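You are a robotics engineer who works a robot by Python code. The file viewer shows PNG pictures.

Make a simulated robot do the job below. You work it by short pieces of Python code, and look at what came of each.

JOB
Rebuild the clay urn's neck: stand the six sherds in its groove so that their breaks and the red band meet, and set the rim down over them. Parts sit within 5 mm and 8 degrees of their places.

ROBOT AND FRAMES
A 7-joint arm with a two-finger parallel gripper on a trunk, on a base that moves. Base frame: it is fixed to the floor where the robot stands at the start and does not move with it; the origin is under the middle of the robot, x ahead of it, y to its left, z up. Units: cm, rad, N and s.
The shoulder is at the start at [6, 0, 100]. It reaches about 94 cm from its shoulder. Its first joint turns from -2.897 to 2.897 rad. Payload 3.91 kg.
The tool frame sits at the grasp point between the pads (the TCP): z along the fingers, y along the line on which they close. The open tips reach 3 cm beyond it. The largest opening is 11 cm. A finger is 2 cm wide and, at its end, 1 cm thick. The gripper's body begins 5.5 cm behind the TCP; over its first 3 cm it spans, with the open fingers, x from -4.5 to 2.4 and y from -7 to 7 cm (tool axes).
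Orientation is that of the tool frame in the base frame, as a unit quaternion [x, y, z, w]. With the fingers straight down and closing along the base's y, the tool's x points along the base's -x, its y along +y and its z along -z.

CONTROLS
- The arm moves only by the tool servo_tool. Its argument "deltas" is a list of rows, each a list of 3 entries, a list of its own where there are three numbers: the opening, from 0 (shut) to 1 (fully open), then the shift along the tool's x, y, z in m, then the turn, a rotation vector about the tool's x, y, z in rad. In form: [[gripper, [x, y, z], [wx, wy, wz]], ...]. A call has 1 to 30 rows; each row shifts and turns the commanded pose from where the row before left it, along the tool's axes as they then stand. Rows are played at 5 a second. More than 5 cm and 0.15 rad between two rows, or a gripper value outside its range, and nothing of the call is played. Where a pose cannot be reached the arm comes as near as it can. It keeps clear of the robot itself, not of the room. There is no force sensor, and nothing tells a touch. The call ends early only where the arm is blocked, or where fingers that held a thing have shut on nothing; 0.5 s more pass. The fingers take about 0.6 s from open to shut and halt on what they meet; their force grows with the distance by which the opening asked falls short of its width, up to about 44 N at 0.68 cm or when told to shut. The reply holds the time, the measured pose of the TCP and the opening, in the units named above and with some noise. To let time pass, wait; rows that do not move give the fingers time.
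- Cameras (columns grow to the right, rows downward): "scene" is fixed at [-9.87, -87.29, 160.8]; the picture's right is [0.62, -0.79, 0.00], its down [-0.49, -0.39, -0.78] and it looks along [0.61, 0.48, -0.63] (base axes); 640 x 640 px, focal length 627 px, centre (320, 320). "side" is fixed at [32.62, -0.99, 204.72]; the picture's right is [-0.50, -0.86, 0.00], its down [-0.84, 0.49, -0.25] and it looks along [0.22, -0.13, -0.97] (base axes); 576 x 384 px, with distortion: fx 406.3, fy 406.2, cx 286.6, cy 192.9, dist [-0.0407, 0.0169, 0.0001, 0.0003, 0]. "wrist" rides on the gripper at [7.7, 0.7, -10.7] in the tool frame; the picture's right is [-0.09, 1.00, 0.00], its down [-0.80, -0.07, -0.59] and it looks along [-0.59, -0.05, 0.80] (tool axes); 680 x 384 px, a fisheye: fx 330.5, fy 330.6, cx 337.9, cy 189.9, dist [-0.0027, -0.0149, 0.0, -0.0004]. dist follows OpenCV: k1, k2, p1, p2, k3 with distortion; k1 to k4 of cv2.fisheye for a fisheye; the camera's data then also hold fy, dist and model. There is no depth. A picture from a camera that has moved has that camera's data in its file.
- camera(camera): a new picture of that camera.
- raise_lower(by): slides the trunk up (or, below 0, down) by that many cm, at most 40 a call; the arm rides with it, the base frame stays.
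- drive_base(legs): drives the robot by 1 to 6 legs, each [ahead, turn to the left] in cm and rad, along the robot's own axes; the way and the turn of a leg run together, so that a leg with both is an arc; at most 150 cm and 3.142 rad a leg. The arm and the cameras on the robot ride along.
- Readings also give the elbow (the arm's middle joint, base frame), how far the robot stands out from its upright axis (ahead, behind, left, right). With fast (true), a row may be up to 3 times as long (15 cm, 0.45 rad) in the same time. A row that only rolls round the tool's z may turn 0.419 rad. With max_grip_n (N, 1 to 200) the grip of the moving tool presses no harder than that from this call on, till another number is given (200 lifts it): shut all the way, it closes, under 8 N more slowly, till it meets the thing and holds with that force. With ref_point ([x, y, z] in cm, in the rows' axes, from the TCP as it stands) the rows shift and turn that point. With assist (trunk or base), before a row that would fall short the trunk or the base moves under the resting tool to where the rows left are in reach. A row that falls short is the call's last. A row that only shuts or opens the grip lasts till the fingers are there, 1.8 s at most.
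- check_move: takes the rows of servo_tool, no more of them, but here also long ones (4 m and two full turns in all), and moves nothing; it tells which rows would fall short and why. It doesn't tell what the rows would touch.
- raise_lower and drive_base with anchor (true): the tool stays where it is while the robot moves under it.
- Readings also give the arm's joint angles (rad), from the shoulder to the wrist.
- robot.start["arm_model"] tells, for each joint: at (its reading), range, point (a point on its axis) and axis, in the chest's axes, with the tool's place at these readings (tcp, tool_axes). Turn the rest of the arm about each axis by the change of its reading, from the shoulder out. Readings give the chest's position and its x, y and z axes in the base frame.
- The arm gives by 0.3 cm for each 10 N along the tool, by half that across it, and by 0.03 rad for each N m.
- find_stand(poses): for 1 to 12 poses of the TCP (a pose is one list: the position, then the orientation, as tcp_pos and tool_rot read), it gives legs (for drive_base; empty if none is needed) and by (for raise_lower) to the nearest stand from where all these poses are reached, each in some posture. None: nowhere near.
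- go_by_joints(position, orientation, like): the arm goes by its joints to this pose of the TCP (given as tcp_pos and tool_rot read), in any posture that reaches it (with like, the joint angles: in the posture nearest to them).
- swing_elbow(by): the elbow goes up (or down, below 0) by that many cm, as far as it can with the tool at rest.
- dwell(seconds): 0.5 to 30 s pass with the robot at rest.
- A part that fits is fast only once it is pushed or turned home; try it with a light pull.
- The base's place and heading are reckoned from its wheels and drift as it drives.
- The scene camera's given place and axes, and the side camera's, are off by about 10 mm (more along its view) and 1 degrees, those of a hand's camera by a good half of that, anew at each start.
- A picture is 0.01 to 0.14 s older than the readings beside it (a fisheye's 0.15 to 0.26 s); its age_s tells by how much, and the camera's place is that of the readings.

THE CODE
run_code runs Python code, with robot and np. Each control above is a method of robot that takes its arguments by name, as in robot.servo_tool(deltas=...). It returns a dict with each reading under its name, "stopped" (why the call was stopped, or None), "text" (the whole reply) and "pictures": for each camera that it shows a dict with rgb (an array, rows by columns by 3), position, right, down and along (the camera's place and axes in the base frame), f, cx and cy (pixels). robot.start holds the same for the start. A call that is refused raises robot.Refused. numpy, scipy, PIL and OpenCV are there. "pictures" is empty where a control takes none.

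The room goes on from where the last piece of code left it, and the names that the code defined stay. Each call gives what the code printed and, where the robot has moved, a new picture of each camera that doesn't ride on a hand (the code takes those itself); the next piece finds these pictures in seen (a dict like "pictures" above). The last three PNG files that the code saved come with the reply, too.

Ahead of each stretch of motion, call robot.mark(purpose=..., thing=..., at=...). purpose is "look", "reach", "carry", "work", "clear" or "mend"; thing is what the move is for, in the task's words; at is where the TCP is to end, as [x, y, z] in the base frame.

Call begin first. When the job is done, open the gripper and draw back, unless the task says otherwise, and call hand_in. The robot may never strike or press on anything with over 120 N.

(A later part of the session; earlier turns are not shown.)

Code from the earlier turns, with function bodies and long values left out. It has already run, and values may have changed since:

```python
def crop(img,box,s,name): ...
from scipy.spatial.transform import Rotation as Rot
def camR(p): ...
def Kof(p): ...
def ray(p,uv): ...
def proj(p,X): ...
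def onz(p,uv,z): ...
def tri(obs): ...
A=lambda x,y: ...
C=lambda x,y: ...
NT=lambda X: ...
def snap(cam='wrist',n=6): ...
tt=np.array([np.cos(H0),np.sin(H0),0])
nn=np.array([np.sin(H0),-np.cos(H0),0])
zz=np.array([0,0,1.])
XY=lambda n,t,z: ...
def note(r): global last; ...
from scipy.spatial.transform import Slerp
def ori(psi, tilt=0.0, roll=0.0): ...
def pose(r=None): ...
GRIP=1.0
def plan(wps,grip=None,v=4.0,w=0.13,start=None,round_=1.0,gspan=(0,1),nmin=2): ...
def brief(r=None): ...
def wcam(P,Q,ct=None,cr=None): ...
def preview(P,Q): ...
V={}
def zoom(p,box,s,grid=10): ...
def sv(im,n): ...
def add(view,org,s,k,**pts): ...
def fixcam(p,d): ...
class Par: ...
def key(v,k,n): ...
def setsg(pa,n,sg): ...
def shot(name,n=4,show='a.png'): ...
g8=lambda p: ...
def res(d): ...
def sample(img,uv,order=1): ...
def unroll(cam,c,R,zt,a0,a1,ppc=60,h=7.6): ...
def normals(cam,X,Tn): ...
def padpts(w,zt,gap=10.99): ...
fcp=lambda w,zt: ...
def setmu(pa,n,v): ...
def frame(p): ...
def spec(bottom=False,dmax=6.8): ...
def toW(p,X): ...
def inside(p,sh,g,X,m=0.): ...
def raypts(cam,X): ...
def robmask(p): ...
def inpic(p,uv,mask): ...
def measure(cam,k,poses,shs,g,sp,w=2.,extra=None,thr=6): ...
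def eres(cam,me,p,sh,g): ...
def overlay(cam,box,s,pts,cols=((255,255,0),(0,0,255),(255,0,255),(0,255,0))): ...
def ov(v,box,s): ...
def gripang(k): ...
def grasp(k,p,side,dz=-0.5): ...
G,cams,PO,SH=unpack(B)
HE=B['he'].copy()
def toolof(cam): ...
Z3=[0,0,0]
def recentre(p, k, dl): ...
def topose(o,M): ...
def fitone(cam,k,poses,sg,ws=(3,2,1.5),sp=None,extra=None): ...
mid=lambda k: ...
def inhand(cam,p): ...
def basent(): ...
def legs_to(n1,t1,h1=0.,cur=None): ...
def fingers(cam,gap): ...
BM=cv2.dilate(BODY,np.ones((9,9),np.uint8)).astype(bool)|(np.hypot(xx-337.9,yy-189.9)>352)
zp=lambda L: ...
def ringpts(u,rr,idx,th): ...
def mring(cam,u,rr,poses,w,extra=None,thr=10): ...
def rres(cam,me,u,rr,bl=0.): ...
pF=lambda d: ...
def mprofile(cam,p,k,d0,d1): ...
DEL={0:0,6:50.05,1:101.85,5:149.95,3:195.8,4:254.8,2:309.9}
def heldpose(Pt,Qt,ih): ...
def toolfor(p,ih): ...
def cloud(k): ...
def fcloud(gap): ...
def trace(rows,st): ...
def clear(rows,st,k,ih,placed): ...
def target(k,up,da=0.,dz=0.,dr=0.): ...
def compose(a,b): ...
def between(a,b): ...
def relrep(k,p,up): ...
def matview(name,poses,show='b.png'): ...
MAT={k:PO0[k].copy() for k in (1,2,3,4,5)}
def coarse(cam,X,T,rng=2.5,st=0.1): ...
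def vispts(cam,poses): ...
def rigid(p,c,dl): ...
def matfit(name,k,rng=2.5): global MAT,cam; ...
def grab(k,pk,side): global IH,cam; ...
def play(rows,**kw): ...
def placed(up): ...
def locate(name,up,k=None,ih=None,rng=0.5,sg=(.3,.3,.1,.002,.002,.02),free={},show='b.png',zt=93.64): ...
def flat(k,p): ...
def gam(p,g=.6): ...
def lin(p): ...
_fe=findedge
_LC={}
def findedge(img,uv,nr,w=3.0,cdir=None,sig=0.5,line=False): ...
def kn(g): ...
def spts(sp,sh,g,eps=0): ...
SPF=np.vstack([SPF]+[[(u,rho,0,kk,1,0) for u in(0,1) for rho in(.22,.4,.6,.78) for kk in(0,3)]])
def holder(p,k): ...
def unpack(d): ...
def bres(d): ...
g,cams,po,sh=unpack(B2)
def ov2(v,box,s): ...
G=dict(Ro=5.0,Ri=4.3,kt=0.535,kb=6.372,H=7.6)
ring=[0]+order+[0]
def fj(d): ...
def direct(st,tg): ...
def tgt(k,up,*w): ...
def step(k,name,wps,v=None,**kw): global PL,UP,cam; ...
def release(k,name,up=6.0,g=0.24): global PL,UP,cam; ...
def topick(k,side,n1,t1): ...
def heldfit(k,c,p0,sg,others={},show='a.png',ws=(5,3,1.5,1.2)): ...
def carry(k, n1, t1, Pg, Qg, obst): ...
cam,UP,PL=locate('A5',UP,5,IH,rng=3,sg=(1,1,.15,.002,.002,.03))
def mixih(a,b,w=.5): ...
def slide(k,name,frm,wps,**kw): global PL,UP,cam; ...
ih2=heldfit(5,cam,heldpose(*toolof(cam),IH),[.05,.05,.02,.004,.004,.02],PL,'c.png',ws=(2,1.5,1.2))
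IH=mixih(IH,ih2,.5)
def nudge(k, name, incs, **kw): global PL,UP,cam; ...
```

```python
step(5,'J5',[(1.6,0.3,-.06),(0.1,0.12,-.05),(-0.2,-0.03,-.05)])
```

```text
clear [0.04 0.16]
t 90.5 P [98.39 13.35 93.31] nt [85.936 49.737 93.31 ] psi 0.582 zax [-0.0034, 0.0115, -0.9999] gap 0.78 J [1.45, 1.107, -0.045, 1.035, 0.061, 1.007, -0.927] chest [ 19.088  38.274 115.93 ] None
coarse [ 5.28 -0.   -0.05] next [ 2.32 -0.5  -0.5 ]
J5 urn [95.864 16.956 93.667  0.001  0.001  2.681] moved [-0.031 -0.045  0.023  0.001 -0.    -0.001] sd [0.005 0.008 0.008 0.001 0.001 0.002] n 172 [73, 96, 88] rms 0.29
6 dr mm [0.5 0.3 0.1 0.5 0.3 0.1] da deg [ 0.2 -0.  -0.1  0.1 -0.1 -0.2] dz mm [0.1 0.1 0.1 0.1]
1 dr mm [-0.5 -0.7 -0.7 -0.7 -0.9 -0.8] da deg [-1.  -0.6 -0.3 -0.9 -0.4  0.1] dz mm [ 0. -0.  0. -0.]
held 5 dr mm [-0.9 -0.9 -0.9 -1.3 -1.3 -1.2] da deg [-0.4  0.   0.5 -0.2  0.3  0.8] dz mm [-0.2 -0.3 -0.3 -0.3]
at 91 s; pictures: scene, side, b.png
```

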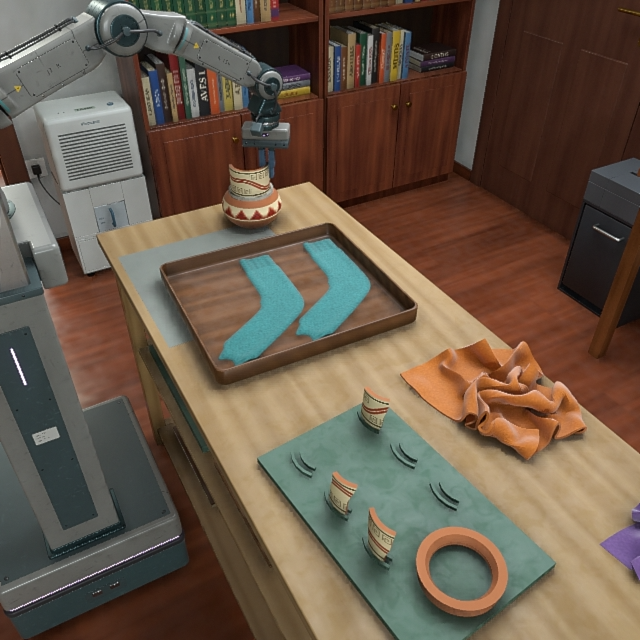

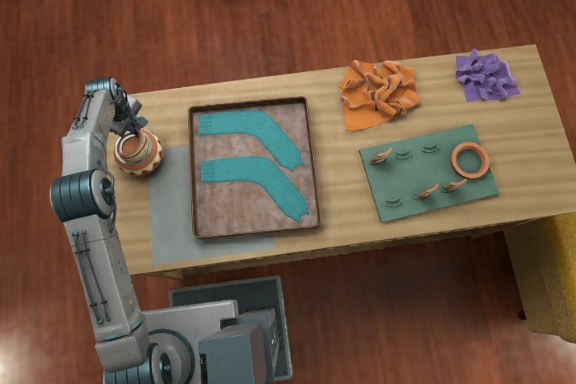

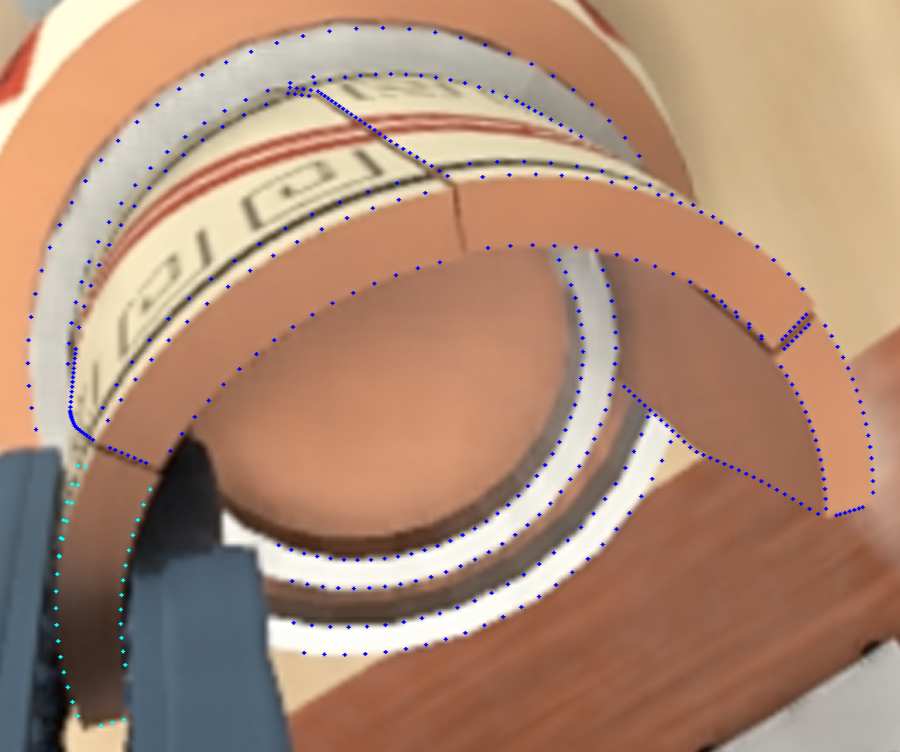

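```python
release(5,'R5',up=7.0)
```

```text
t 92.7 P [ 98.54  13.4  100.59] nt [ 86.056  49.84  100.59 ] psi 0.582 zax [-0.0059, 0.0128, -0.9999] gap 2.69 J [1.449, 1.007, -0.049, 1.023, 0.058, 1.122, -0.923] chest [ 19.061  38.285 115.93 ] None
coarse [5.83 0.1  0.05] next [ 2.91 -0.05 -0.5 ]
R5 urn [95.963 17.052 93.585 -0.    -0.001  2.682] moved [ 0.099  0.096 -0.082 -0.001 -0.002  0.001] sd [0.006 0.01  0.014 0.001 0.001 0.002] n 201 [78, 104, 83, 94] rms 0.25
6 dr mm [0.5 0.4 0.2 0.5 0.4 0.1] da deg [ 0.4  0.1 -0.1  0.1 -0.1 -0.2] dz mm [0.1 0.  0.1 0. ]
1 dr mm [-0.6 -0.5 -0.4 -0.5 -0.4 -0.1] da deg [-0.9 -0.6 -0.3 -0.6 -0.3 -0.1] dz mm [-0.  0. -0.  0.]
5 dr mm [-0.5 -0.5 -0.5 -0.6 -0.7 -0.8] da deg [-0.1  0.1  0.4 -0.5 -0.2  0.1] dz mm [-0.  -0.2 -0.1 -0.3]
at 93 s; pictures: scene, side, b.png
```

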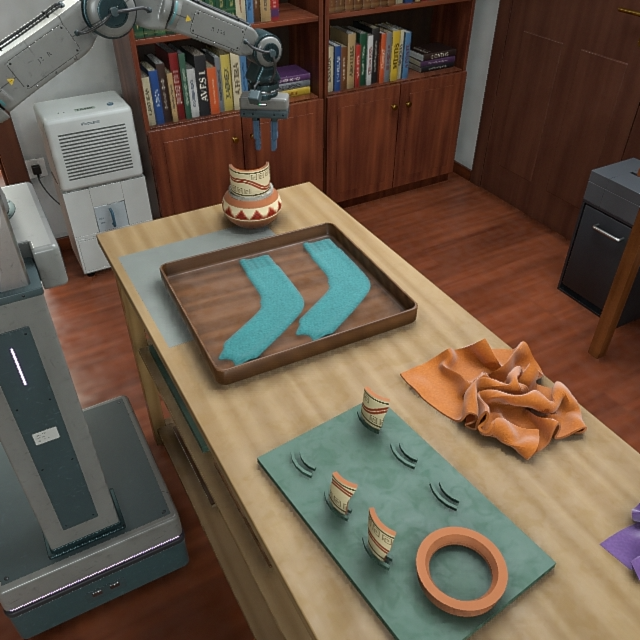

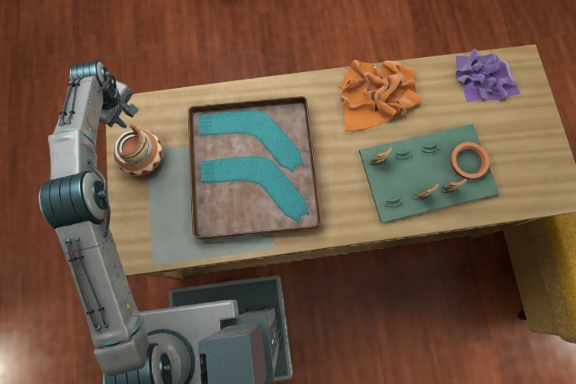

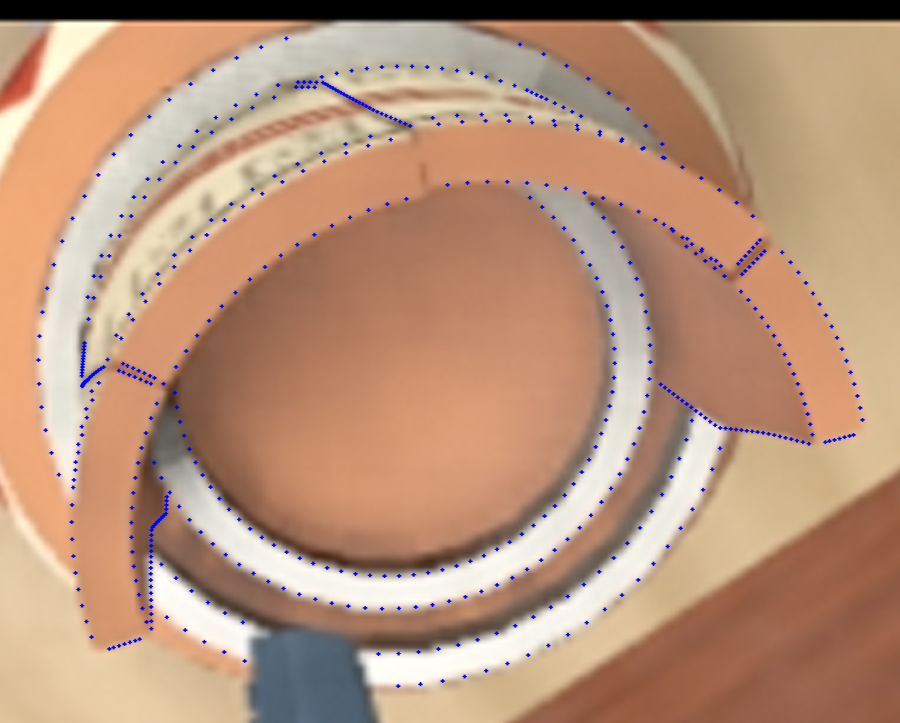

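```python
MAT={k:rigid(MAT[k],UP[:3],np.r_[-.3,.3,0,0,0,0]) for k in MAT}
rows=topick(2,-1,18.7,16.5)
play(rows);shot('G2');brief()
pk,cen,dd=matfit('G2',2)
```

```text
[[-10.894172963643081, 0.010078585794020411], [-10.894172963643081, -0.007905388070540819]]
(np.float64(18.760483298992316), np.float64(15.912648000512998), np.float64(-0.021188301078792104)) None
17 would fall short: row 18 (row 18: the arm would meet the robot's body; short by 1.0 cm and 0.0 rad; another posture of the arm reaches the last pose; with assist the robot looks for a place from which the rows are in reach)
Traceback (most recent call last):
  File "code61", line 3, in <module>
    rows=topick(2,-1,18.7,16.5)
  File "code50", line 9, in topick
    c=robot.check_move(deltas=rows[:28]+([[.3,[0,0,.058],Z3]] if len(rows)<29 else []))['text'];print(len(rows),c);assert 'every' in c
                                                                                                                          ^^^^^^^^^^^^
AssertionError
at 95 s; pictures: scene, side
```

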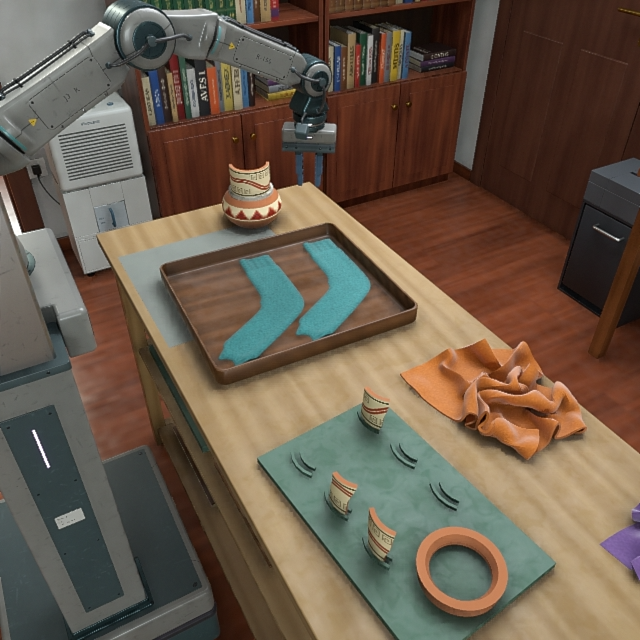

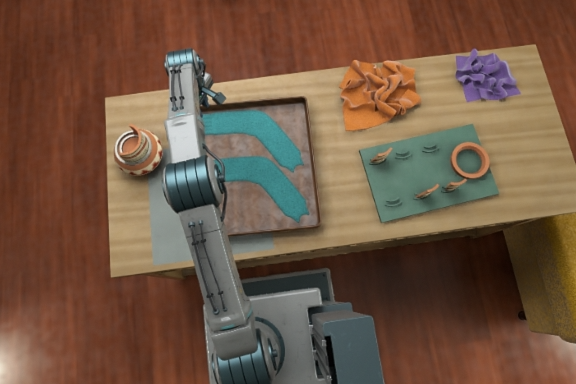

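```python
P,Q=grasp(2,MAT[2],-1,-0.3);st=pose();print(NT(P));brief()
def chk(wps,extra=[[.3,[0,0,.029],Z3],[.3,[0,0,.029],Z3],[.3,[0,0,.005],Z3]]):
    rows=plan(wps,start=st,grip=0.33,v=4.6);return len(rows),robot.check_move(deltas=rows+extra)['text'][:170]
Qm=Slerp([0,1],Rot.concatenate([st[1],Q]))(.5)
print('arc',chk([(XY(80,-8,96),Qm),(P+5.8*zz,Q)]))
print('in',chk([(XY(62,0,96),Qm),(P+5.8*zz,Q)]))
print('in2',chk([(XY(66,12,96),Qm),(XY(66,-20,94),Q),(P+5.8*zz,Q)]))
print('in3',chk([(XY(72,-2,96),Qm),(XY(53,-20,94),Q),(P+5.8*zz,Q)]))
for dt in(1,2,3,5): print('base back',dt,chk([(P+5.8*zz+dt*tt,Q)]))
for dz_ in(2,4,6): print('trunk down',dz_,chk([(P+(5.8+dz_)*zz,Q)]))
```

```text
[[ 54.691 -36.737  86.393]]
t 94.9 P [ 89.71  -7.17 100.43] nt [ 85.705  27.458 100.43 ] psi 0.582 zax [-0.0059, 0.0128, -0.9999] gap 2.69 J [1.449, 1.007, -0.049, 1.023, 0.058, 1.122, -0.923] chest [ 18.76   15.913 115.95 ] None
arc (18, "would fall short: row 20, 21 (row 20: the arm would meet the robot's body; short by 1.7 cm and 0.0 rad; another posture of the arm reaches the last pose; with assist the ")
in (18, "would fall short: row 20, 21 (row 20: the arm would meet the robot's body; short by 2.2 cm and 0.0 rad; another posture of the arm reaches the last pose; with assist the ")
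in2 (19, "would fall short: row 21, 22 (row 21: the arm would meet the robot's body; short by 2.2 cm and 0.0 rad; another posture of the arm reaches the last pose; with assist the ")
in3 (18, "would fall short: row 20, 21 (row 20: the arm would meet the robot's body; short by 2.0 cm and 0.0 rad; another posture of the arm reaches the last pose; with assist the ")
base back 1 (17, 'every row is in reach')
base back 2 (17, 'every row is in reach')
base back 3 (17, 'every row is in reach')
base back 5 (16, 'every row is in reach')
trunk down 2 (17, 'every row is in reach')
trunk down 4 (17, 'every row is in reach')
trunk down 6 (17, 'every row is in reach')
at 95 s; pictures: scene, side
```

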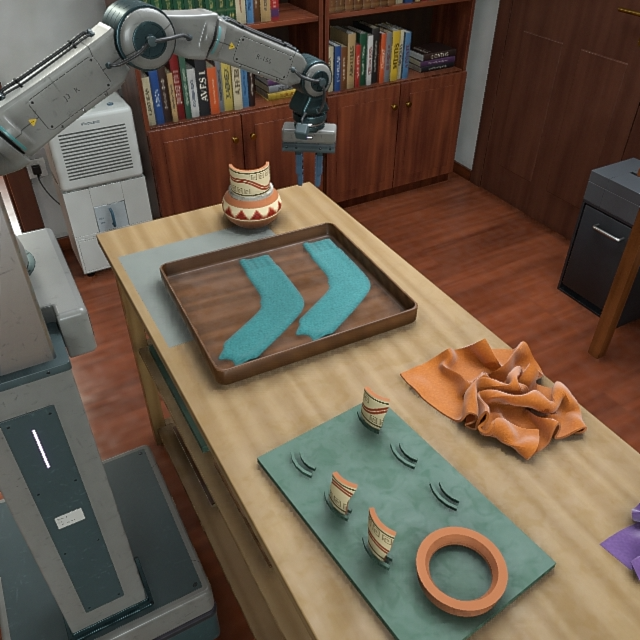

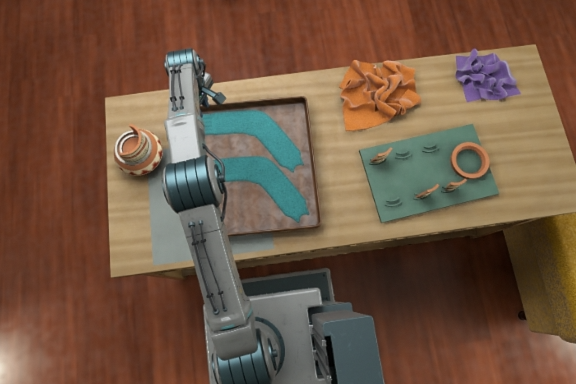

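```python
note(robot.raise_lower(by=-5));brief()
rows=topick(2,-1,None,None)
play(rows);shot('G2');brief()
pk,cen,dd=matfit('G2',2)
```

```text
t 96.1 P [89.74 -7.19 95.57] nt [85.74  27.451 95.57 ] psi 0.585 zax [-0.0035, 0.0115, -0.9999] gap 2.69 J [1.449, 1.005, -0.051, 1.023, 0.059, 1.122, -0.927] chest [ 18.832  15.975 110.91 ] None
17 every row is in reach
t 101.5 P [ 36.31 -54.38  91.9 ] nt [ 54.251 -36.503  91.9  ] psi 1.422 zax [-0.0039, 0.0045, -1.0] gap 3.58 J [2.417, 1.126, -0.37, 0.942, 0.365, 1.134, -3.007] chest [ 18.816  15.935 110.97 ] None
coarse [ 2.78 -0.1  -0.1 ] next [ 2.12 -1.1  -0.7 ]
mat [-0.125 -0.036 -0.095 -0.     0.001 -0.003] [0.005 0.009 0.024 0.001 0.001 0.   ] [103, 1, 93] rms 0.20
fit 2 d [-0.001 -0.003  0.005  0.    -0.     0.003] sd [0.005 0.008 0.018 0.001 0.001 0.002] n 102 rms 0.22
at 101 s; pictures: scene, side, a.png, b.png
```

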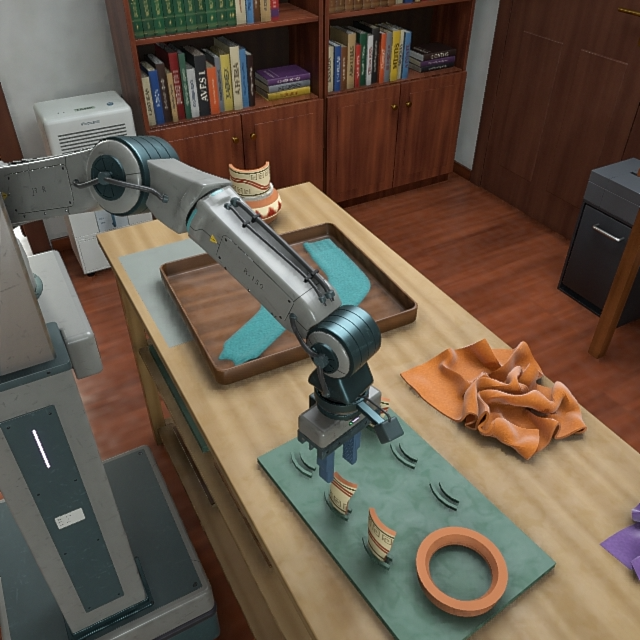

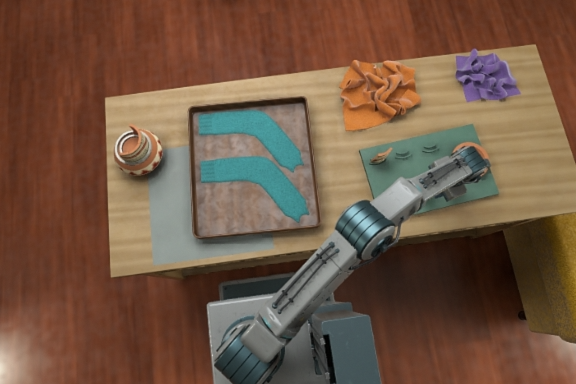

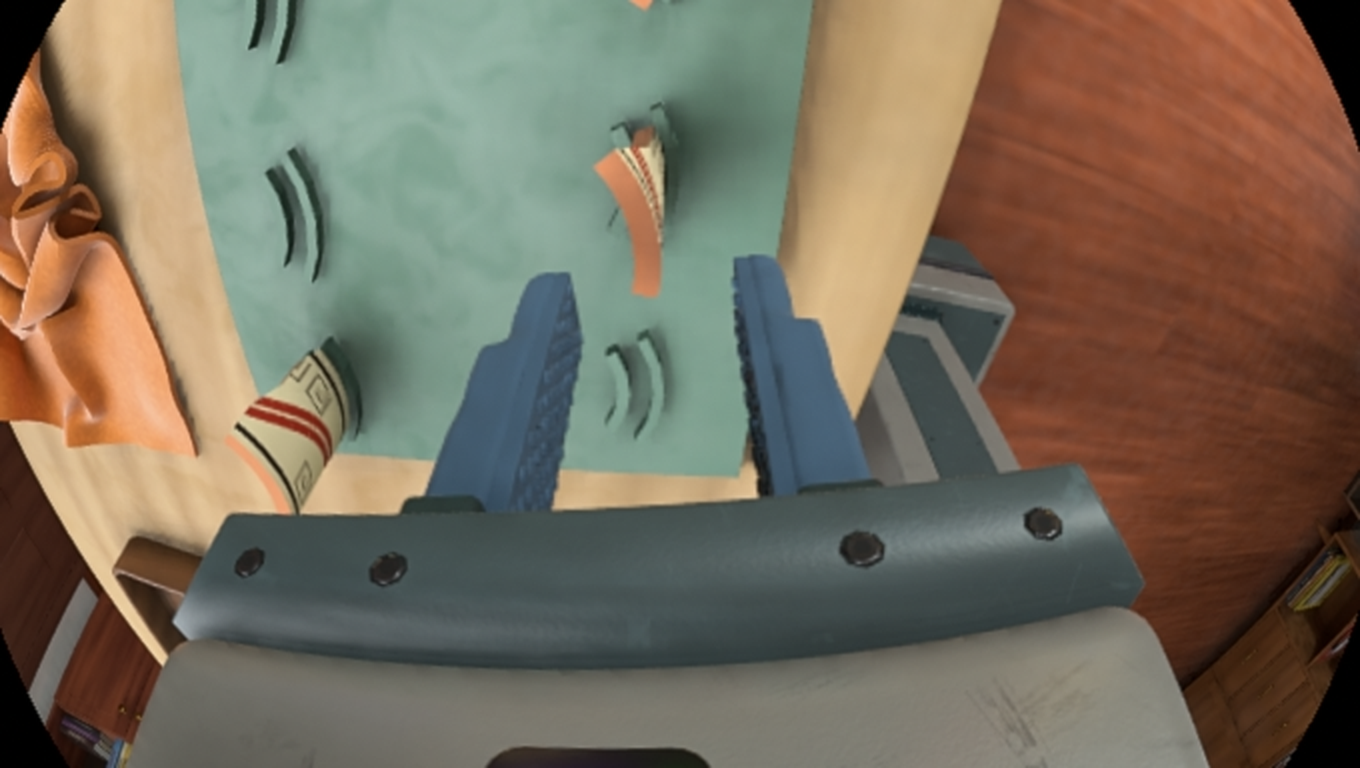

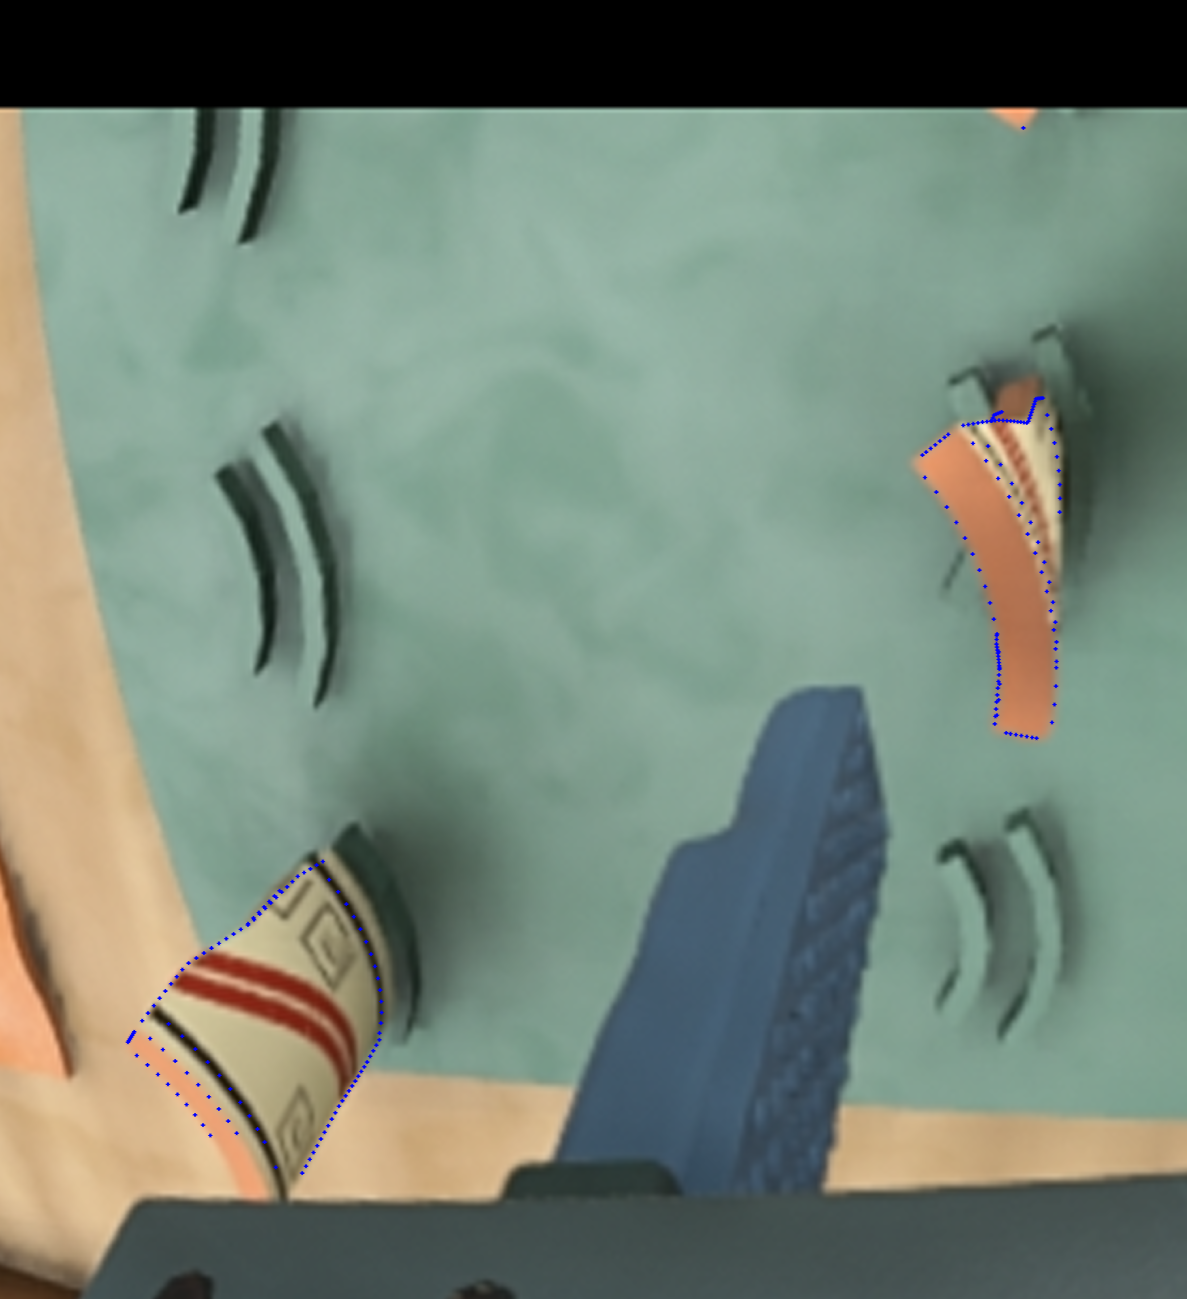

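```python
def refine(ks,views):
    # views: list of (camera, poses); shapes only
    q=Par()
    for k in ks: q.add(k,SH[k].ravel(),np.tile([.003,.003,.004,.02,.06],2))
    d=q.d(np.array(q.x))
    for w in(2.5,1.5,1.2):
        for k in ks: SH[k]=d[k].reshape(2,-1).copy()
        M_=[(c,ps[k],measure(c,k,ps,SH,G,SPF,w,holder(ps[k],k))) for c,ps in views for k in ks if k in ps]
        def f(d):
            s={**SH,**{k:d[k].reshape(2,-1) for k in ks}}
            return np.concatenate([eres(c,m,p,s[m['k']],G)/.4 for c,p,m in M_]+[np.tile(np.diff(s[a][1]-s[b][0])/.01,9) for a,b in zip(ring[:-1],ring[1:])])
        d=q.solve(f,loss='cauchy')
    for k in ks: SH[k]=d[k].reshape(2,-1).copy();print(k,np.degrees(SH[k]).round(1).tolist())
    for a,b in zip(ring[:-1],ring[1:]): print(a,b,'gap deg',((np.degrees(SH[b][0]-SH[a][1])+DEL[b]-DEL[a]+180)%360-180).round(1))
SH[2][1][-1]=np.radians(14.2)
cG=dict(cam);cG['mask']=robmask(V['G2'])
psG={j:rigid(MAT[j],cen+dd[:3]*[1,1,0],dd*[0,0,1,1,1,0]) for j in MAT};psG[2]=pk
RV=[(cams[v],po) for v in('L1','L2','L3','L4','G6')]+[(cams['G1'],{k:po[k] for k in(1,2,3,4,5)}),(cG,psG)]
refine([2,3,4],RV)
sv(overlay(cG,(285,50,345,160),8,[measure(cG,2,psG,SH,G,SPF)['all']],[(0,0,255)]),'b.png')
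UP=rigid(UP,cen,dd*[1,1,0,0,0,1])
grab(2,pk,-1)
```

```text
2 [[-17.7, -18.9, -25.7, -26.9, -33.6], [32.8, 25.9, 18.1, 16.3, 14.7]]
3 [[-31.7, -30.9, -29.6, -21.7, -19.8], [32.9, 30.1, 27.8, 21.1, 18.6]]
4 [[-24.7, -27.6, -29.9, -36.6, -39.1], [36.1, 34.9, 28.0, 25.8, 19.1]]
0 6 gap deg [1.3 1.2 1.1 1.4 1.5]
6 1 gap deg [1.1 1.1 1.2 1.3 1.3]
1 5 gap deg [1.1 1.1 1.1 1.1 1.1]
5 3 gap deg [1.1 1.2 1.1 1.1 1.1]
3 4 gap deg [1.4 1.3 1.3 1.3 1.3]
4 2 gap deg [1.2 1.3 1.5 2.4 2.4]
2 0 gap deg [1.1 1.  0.9 0.7 0.5]
Traceback (most recent call last):
  File "code64", line 23, in <module>
    grab(2,pk,-1)
    ~~~~^^^^^^^^^
  File "code37", line 6, in grab
    play(plan([(P+3.3*zz,Q),(P,Q)],v=2.0,start=st,grip=0.24)+[[0.0,Z3,Z3]],max_grip_n=15);shot('H%d'%k,show=None);brief()
    ~~~~^^^^^^^^^^^^^^^^^^^^^^^^^^^^^^^^^^^^^^^^^^^^^^^^^^^^^^^^^^^^^^^^^^^^^^^^^^^^^^^^^
  File "code38", line 5, in play
    r=_play(rows,**kw);ROWS.append((rows,len(LOG)-1));return r
  File "code7", line 36, in play
    if 'every row' not in c: raise Exception(c)
                             ^^^^^^^^^^^^^^^^^^
Exception: would fall short: row 3, 4, 5 (row 3: the arm would meet the robot's body; short by 1.3 cm and 0.0 rad; another posture of the arm reaches the last pose; with assist the robot looks for a place from which the rows are in reach)
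at 101 s; pictures: scene, side, b.png
```

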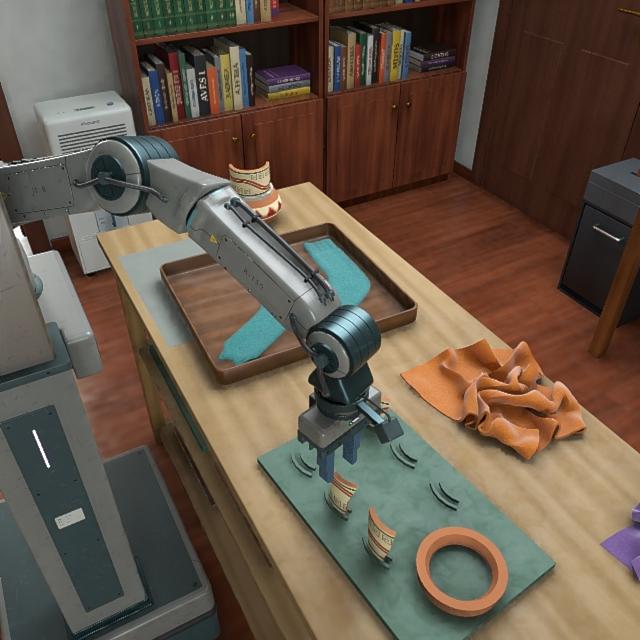

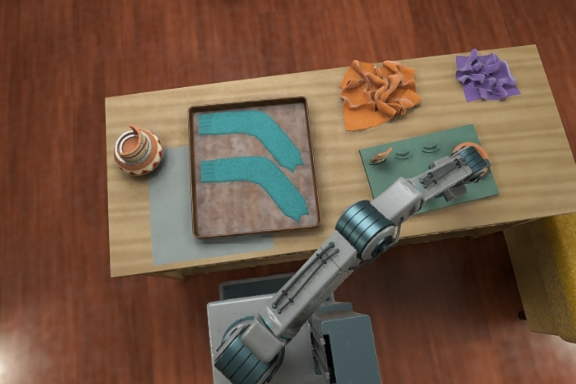

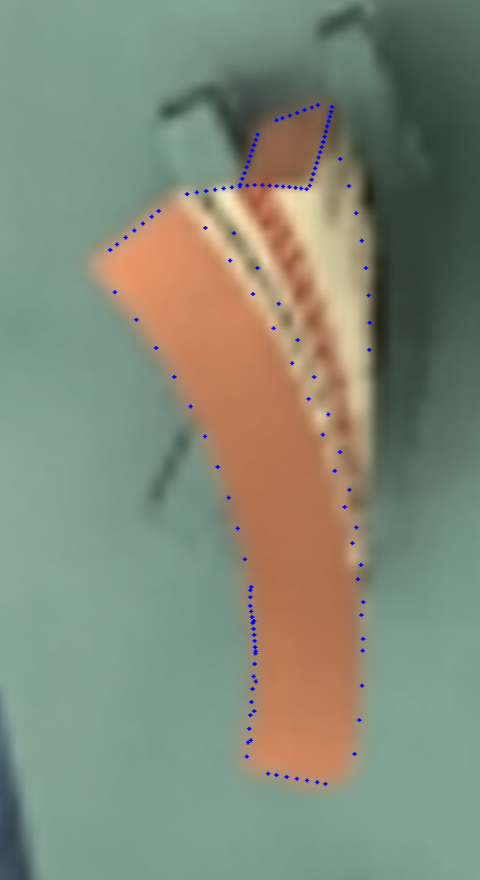

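```python
st=toolof(cam);P,Q=grasp(2,pk,-1,-0.3)
robot.mark(purpose='reach',thing='sherd',at=P.tolist())
play(plan([(P+4.5*zz,Q)],v=2.0,start=st,grip=0.26));shot('K2',show=None);brief()
pk,cen,dd=matfit('K2',2,0.6);st=toolof(cam);P,Q=grasp(2,pk,-1,-0.3)
e=st[1].inv().apply(P-st[0]);print('left to go',e,(st[1].inv()*Q).as_rotvec())
assert abs(e[0])<.3 and abs(e[1])<.17
note(robot.raise_lower(by=float(P[2]-st[0][2])));brief()
play([[0.0,Z3,Z3]],max_grip_n=15);shot('H2',show=None);brief()
cam=fixcam(V['H2'],HE);cam['mask']=BM;print('exec',toolof(cam)[0]-P)
IH=heldfit(2,cam,pk,[.12,.12,.08,.004,.004,.03]);MAT.pop(2)
```

```text
t 102.7 P [ 36.66 -54.77  91.  ] nt [ 54.723 -36.731  91.   ] psi 1.436 zax [-0.003, -0.0026, -1.0] gap 2.99 J [2.423, 1.152, -0.361, 0.913, 0.365, 1.129, -3.012] chest [ 18.821  15.948 110.97 ] None
coarse [ 2.71  0.1  -0.1 ] next [ 1.4 -0.5 -0.5]
mat [ 0.117 -0.091 -0.091 -0.001  0.     0.001] [0.004 0.008 0.02  0.002 0.001 0.   ] [116, 13, 74] rms 0.28
fit 2 d [ 0.001 -0.006  0.011  0.     0.    -0.   ] sd [0.004 0.008 0.018 0.001 0.001 0.002] n 116 rms 0.40
left to go [-0.099  0.119  4.614] [ 0.002 -0.003  0.009]
t 103.9 P [ 36.65 -54.79  86.45] nt [ 54.721 -36.753  86.45 ] psi 1.436 zax [-0.003, -0.0026, -1.0] gap 2.99 J [2.431, 1.147, -0.339, 0.915, 0.34, 1.124, -3.004] chest [ 18.734  15.977 106.51 ] None
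t 106.4 P [ 36.64 -54.92  86.35] nt [ 54.761 -36.877  86.35 ] psi 1.439 zax [0.0083, -0.0034, -1.0] gap 0.78 J [2.438, 1.147, -0.332, 0.916, 0.344, 1.121, -3.009] chest [ 18.734  15.977 106.52 ] None
exec [-0.041 -0.156  0.099]
fit 2 d [-0.052 -0.16   0.192  0.009 -0.003  0.004] sd [0.008 0.016 0.029 0.002 0.001 0.003] n 77 rms 0.38
origin [ 0.057 -4.58  -0.362] yaw 0.009 zaxis [ 0.011 -0.007 -1.   ] foot centre [-0.025 -4.53   7.237] world tilt [ 0.008 -0.002]
at 106 s; pictures: scene, side, b.png, a.png
```

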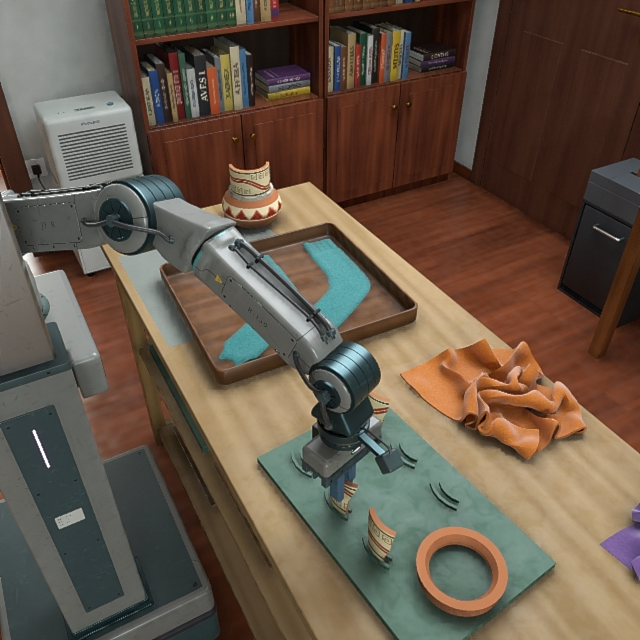

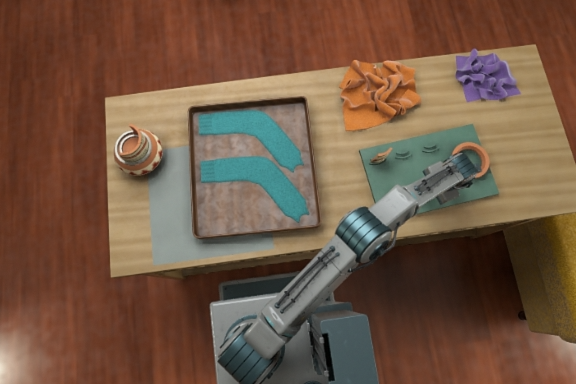

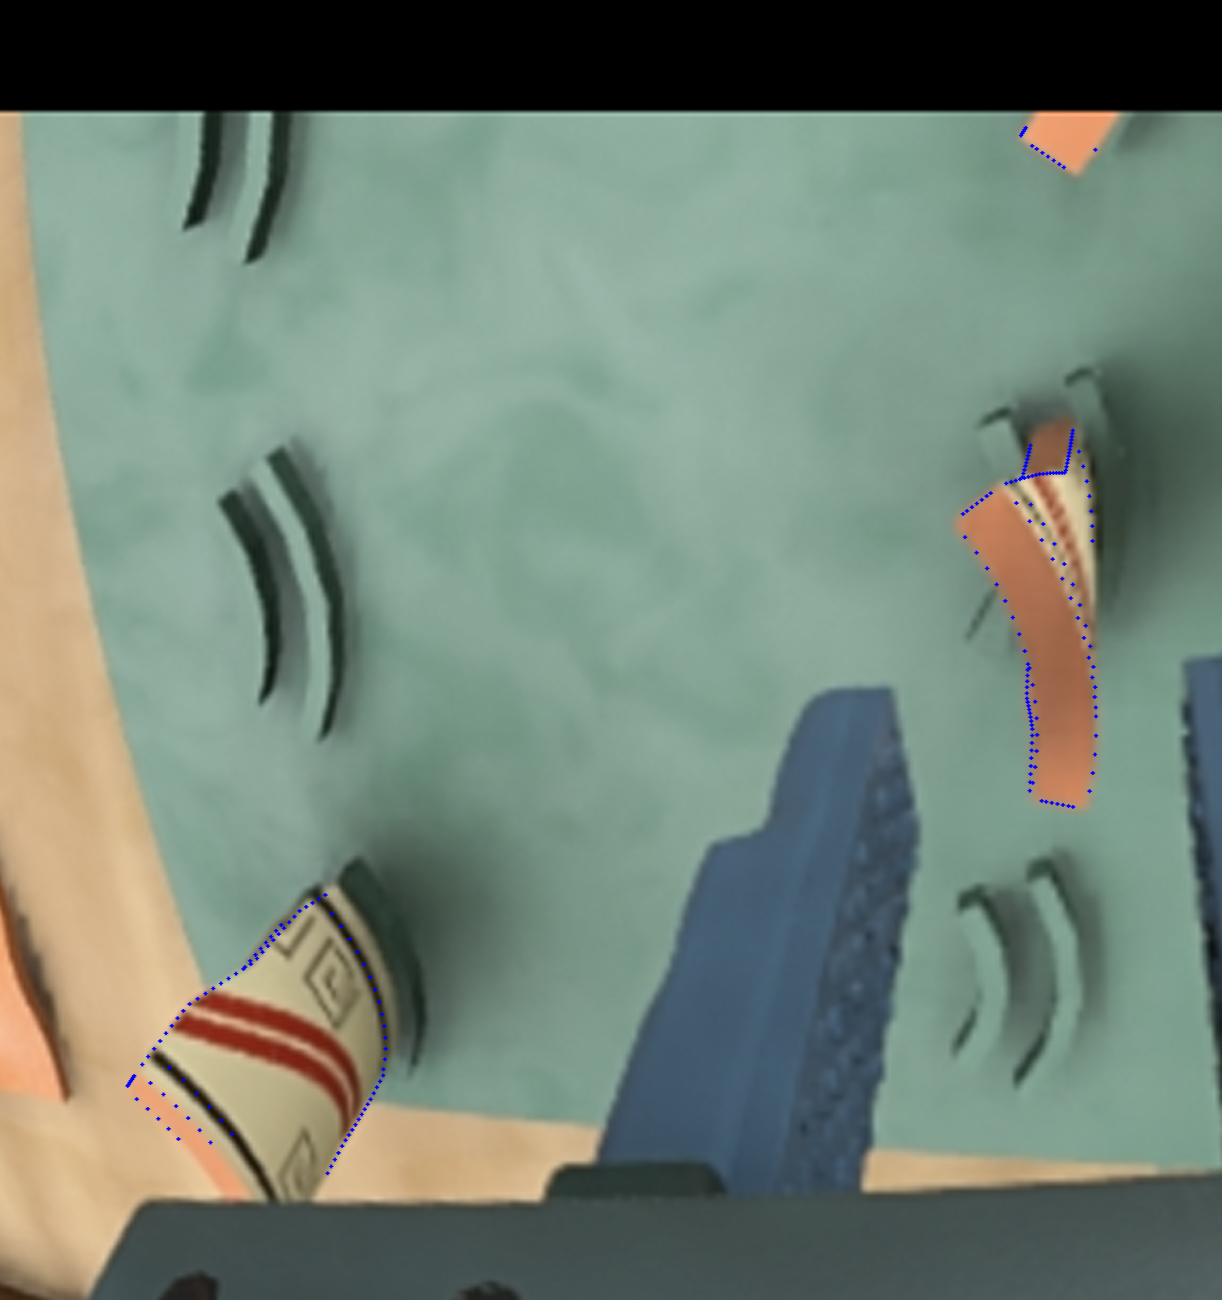

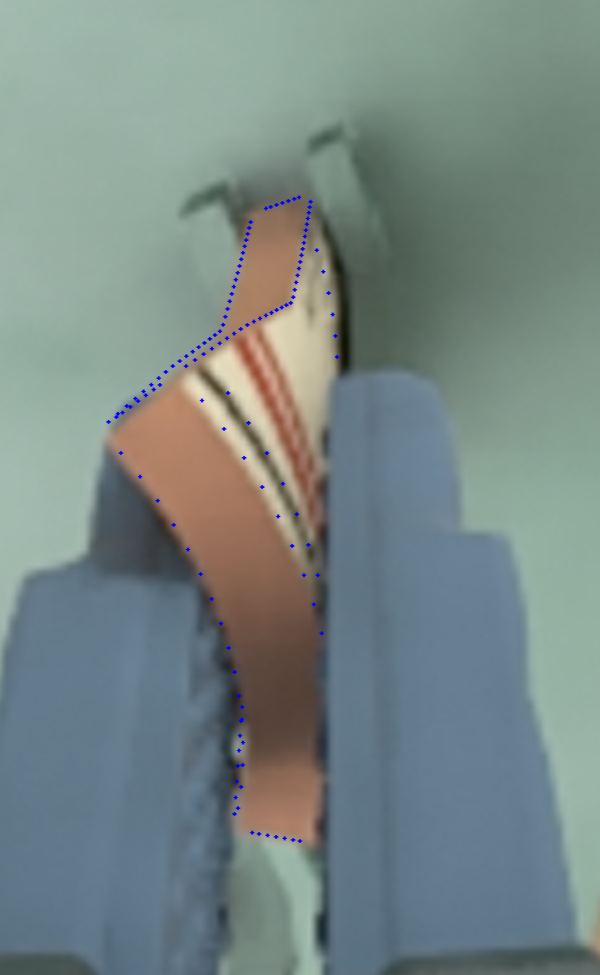

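```python
fx=fingers(cam,.75);ims=[]
for sgz in (.03,.15):
    ph,me=fitone(cam,2,{2:pk},[.2,.2,sgz,.008,.008,.03],ws=(5,4,3,2,1.5),sp=SPF,extra=fx);ih=inhand(cam,ph)
    print('origin',ih[0],'yaw',ih[1][1,1].round(3),'zaxis',ih[1][:,2],'foot centre',ih[0]-7.6*ih[1][:,2],'world tilt',ph[3:5])
    ims.append(overlay(cam,(280,85,350,230),8,[measure(cam,2,{2:ph},SH,G,SPF,extra=fx)['all'],me['q']],[(0,0,255),(255,255,0)]))
sv(np.hstack(ims),'a.png')
```

```text
fit 2 d [-0.036 -0.109  0.08   0.007  0.001  0.009] sd [0.007 0.013 0.024 0.002 0.002 0.003] n 85 rms 0.55
origin [-0.026 -4.599 -0.234] yaw 0.004 zaxis [ 0.009 -0.01  -1.   ] foot centre [-0.095 -4.521  7.365] world tilt [0.006 0.002]
fit 2 d [-0.071 -0.186  0.242  0.01   0.001  0.009] sd [0.008 0.016 0.029 0.002 0.002 0.003] n 88 rms 0.54
origin [ 0.067 -4.575 -0.397] yaw 0.005 zaxis [ 0.011 -0.01  -1.   ] foot centre [-0.019 -4.499  7.203] world tilt [0.009 0.001]
at 106 s; pictures: a.png
```

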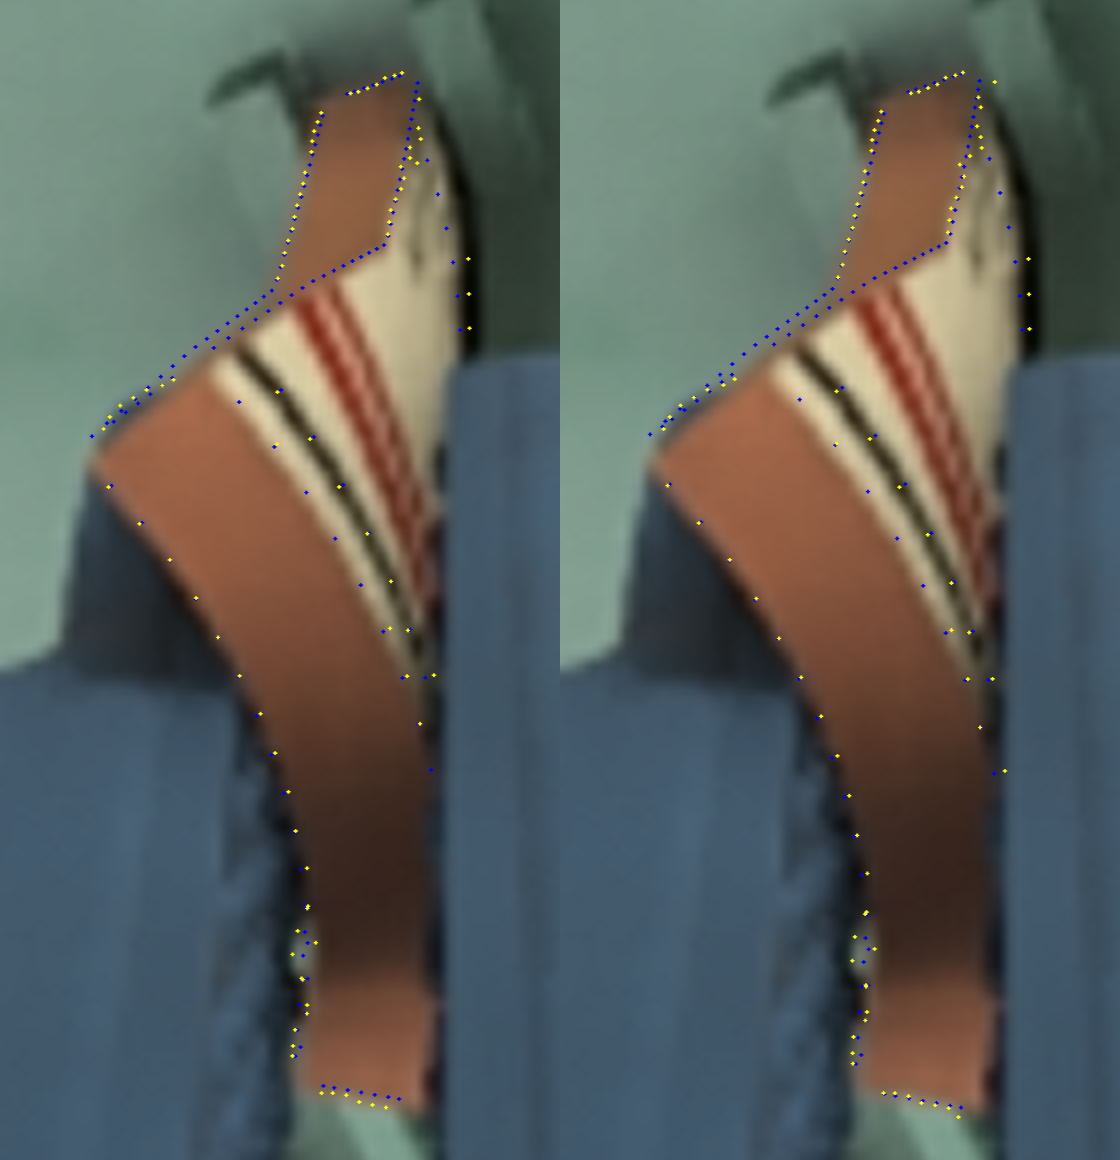

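```python
CLAY=False
def findedge(img,uv,nr,w=3.0,cdir=None,sig=0.5,line=False):
    if line or len(uv)==0: return _fe(img,uv,nr,w,cdir,sig,line)
    if id(img) not in _LC: _LC[id(img)]=(img,255*(img/255)**2.2)
    if CLAY and cdir is None:
        rg=np.clip(img[...,0]-img[...,1],0,255);off,m,c0,c1=_fe(np.stack([rg]*3,-1),uv,nr,w,None,sig)
    else: off,m,c0,c1=_fe(img,uv,nr,w,cdir,sig,line)
    o2,m2,_,_=_fe(_LC[id(img)][1],uv+off[:,None]*nr,nr,0.8,None if (CLAY and cdir is not None and cdir[0]==1) else cdir,sig)
    return off+np.where(m2>0,o2,0),np.where(m2>0,m,0),c0,c1
def heldfit(k,c,p0,sg,others={},show='a.png',ws=(5,3,1.5,1.2)):
    global CLAY
    fx=fingers(c,.75);CLAY=True
    try: ph,me=fitone(c,k,{**others,k:p0},sg,ws=ws,sp=SPF[SPF[:,3]!=2],extra=fx)
    finally: CLAY=False
    ih=inhand(c,ph)
    print('origin',ih[0],'yaw',ih[1][1,1].round(3),'zaxis',ih[1][:,2],'foot centre',ih[0]-7.6*ih[1][:,2],'world tilt',ph[3:5])
    c2=dict(c);c2['rgb']=gam(c,.7)
    if show: sv(overlay(c2,(275,60,365,245),6,[measure(c,k,{**others,k:ph},SH,G,SPF,extra=fx)['all'],me['q']],[(0,0,255),(255,255,0)]),show)
    return ih
IH=heldfit(2,cam,pk,[.15,.15,.08,.006,.006,.03])
```

```text
fit 2 d [-0.03  -0.07   0.08  -0.001 -0.004  0.006] sd [0.008 0.015 0.028 0.002 0.001 0.003] n 82 rms 0.37
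origin [-0.071 -4.582 -0.262] yaw 0.007 zaxis [ 0.002 -0.004 -1.   ] foot centre [-0.084 -4.549  7.338] world tilt [-0.002 -0.003]
at 106 s; pictures: a.png
```

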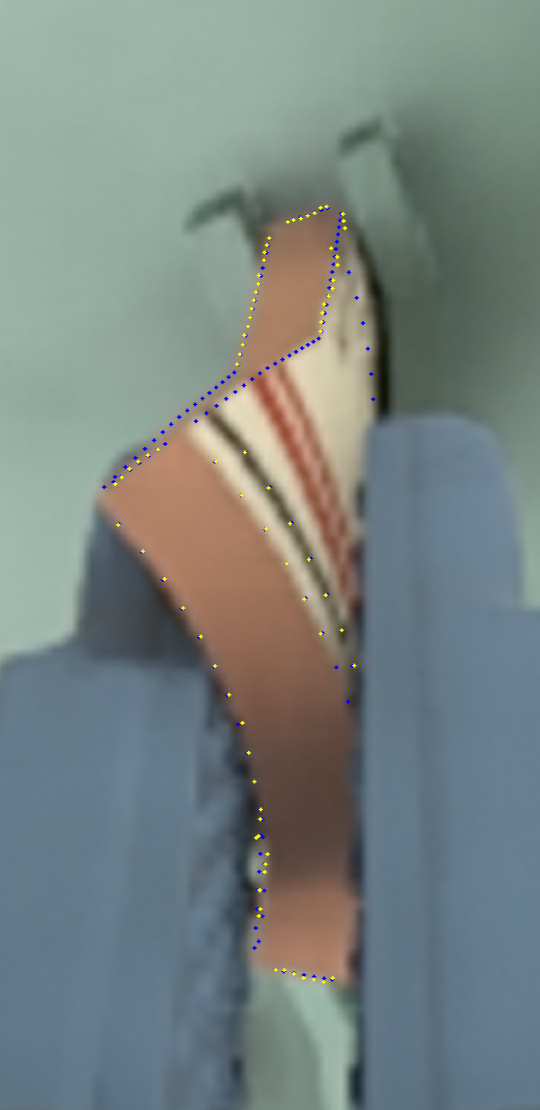

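```python
UP=np.r_[UP[:2],93.64,0,0,UP[5]];PL=placed(UP)
robot.mark(purpose='carry',thing='sherd',at=toolfor(tgt(2,UP),IH)[0].tolist())
note(robot.raise_lower(by=9.5));brief()
st=pose();hi=toolfor(tgt(2,UP,-16,11,0.3),IH);hv=toolfor(tgt(2,UP,-16,5,0),IH)
rows=plan([(hi[0]-22*tt-4*nn,hi[1]),hi,hv],start=st,v=[4.6,4.0,2.2])
cl=clear(rows,st,2,IH,PL);print(len(rows),cl.min(1),clear(rows,st,2,IH,MAT).min(1));assert cl.min()>1.3
c_=robot.check_move(deltas=rows+[[0,[0,0,.05],Z3]])['text'];print(c_);assert 'every' in c_
play(rows);shot('A2');brief()
cam,UP,PL=locate('A2',UP,2,IH,rng=2,sg=(1,1,.15,.002,.002,.03))
ih2=heldfit(2,cam,heldpose(*toolof(cam),IH),[.05,.05,.02,.004,.004,.02],PL,'c.png',ws=(3,1.5,1.2))
```

```text
t 108.0 P [ 36.62 -54.81  95.7 ] nt [ 54.701 -36.783  95.7  ] psi 1.439 zax [0.0085, -0.0006, -1.0] gap 0.78 J [2.431, 1.152, -0.351, 0.916, 0.363, 1.121, -3.018] chest [ 18.75   16.017 115.97 ] None
26 [1.8  2.82] [5.82 8.29]
every row is in reach
t 114.0 P [96.29 21.59 98.2 ] nt [80.863 56.561 98.2  ] psi -0.038 zax [-0.0061, -0.0079, -1.0] gap 0.78 J [0.84, 1.264, -0.66, 0.691, 0.641, 1.328, -0.054] chest [ 18.718  16.068 115.82 ] None
coarse [ 4.93 -0.3  -0.1 ] next [ 2.62 -0.9   0.4 ]
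A2 urn [95.803 16.684 93.581  0.     0.001  2.683] moved [-0.272 -0.136 -0.059  0.     0.001  0.004] sd [0.005 0.007 0.013 0.001 0.001 0.001] n 183 [145, 98, 75, 73] rms 0.22
6 dr mm [0.6 0.4 0.2 0.6 0.5 0.2] da deg [ 0.2 -0.1 -0.2  0.  -0.2 -0.4] dz mm [0. 0. 0. 0.]
1 dr mm [-0.7 -0.7 -0.5 -0.7 -0.6 -0.3] da deg [-1.  -0.7 -0.3 -0.8 -0.4 -0.2] dz mm [-0. -0. -0. -0.]
5 dr mm [-0.5 -0.5 -0.4 -0.5 -0.5 -0.4] da deg [-0.1  0.1  0.4  0.   0.2  0.4] dz mm [-0.1 -0.1 -0.1 -0.1]
held 2 dr mm [5.2 3.8 1.8 5.2 4.5 3.1] da deg [-18.8 -21.1 -22.6 -17.  -19.3 -21.2] dz mm [49.  49.2 48.9 49.1]
fit 2 d [-0.024 -0.023  0.021  0.    -0.003 -0.007] sd [0.017 0.008 0.018 0.002 0.003 0.004] n 53 rms 0.52
origin [-0.005 -4.607 -0.28 ] yaw 0.015 zaxis [ 0.005 -0.005 -1.   ] foot centre [-0.041 -4.57   7.32 ] world tilt [-0.003  0.002]
at 114 s; pictures: scene, side, a.png, b.png, c.png
```

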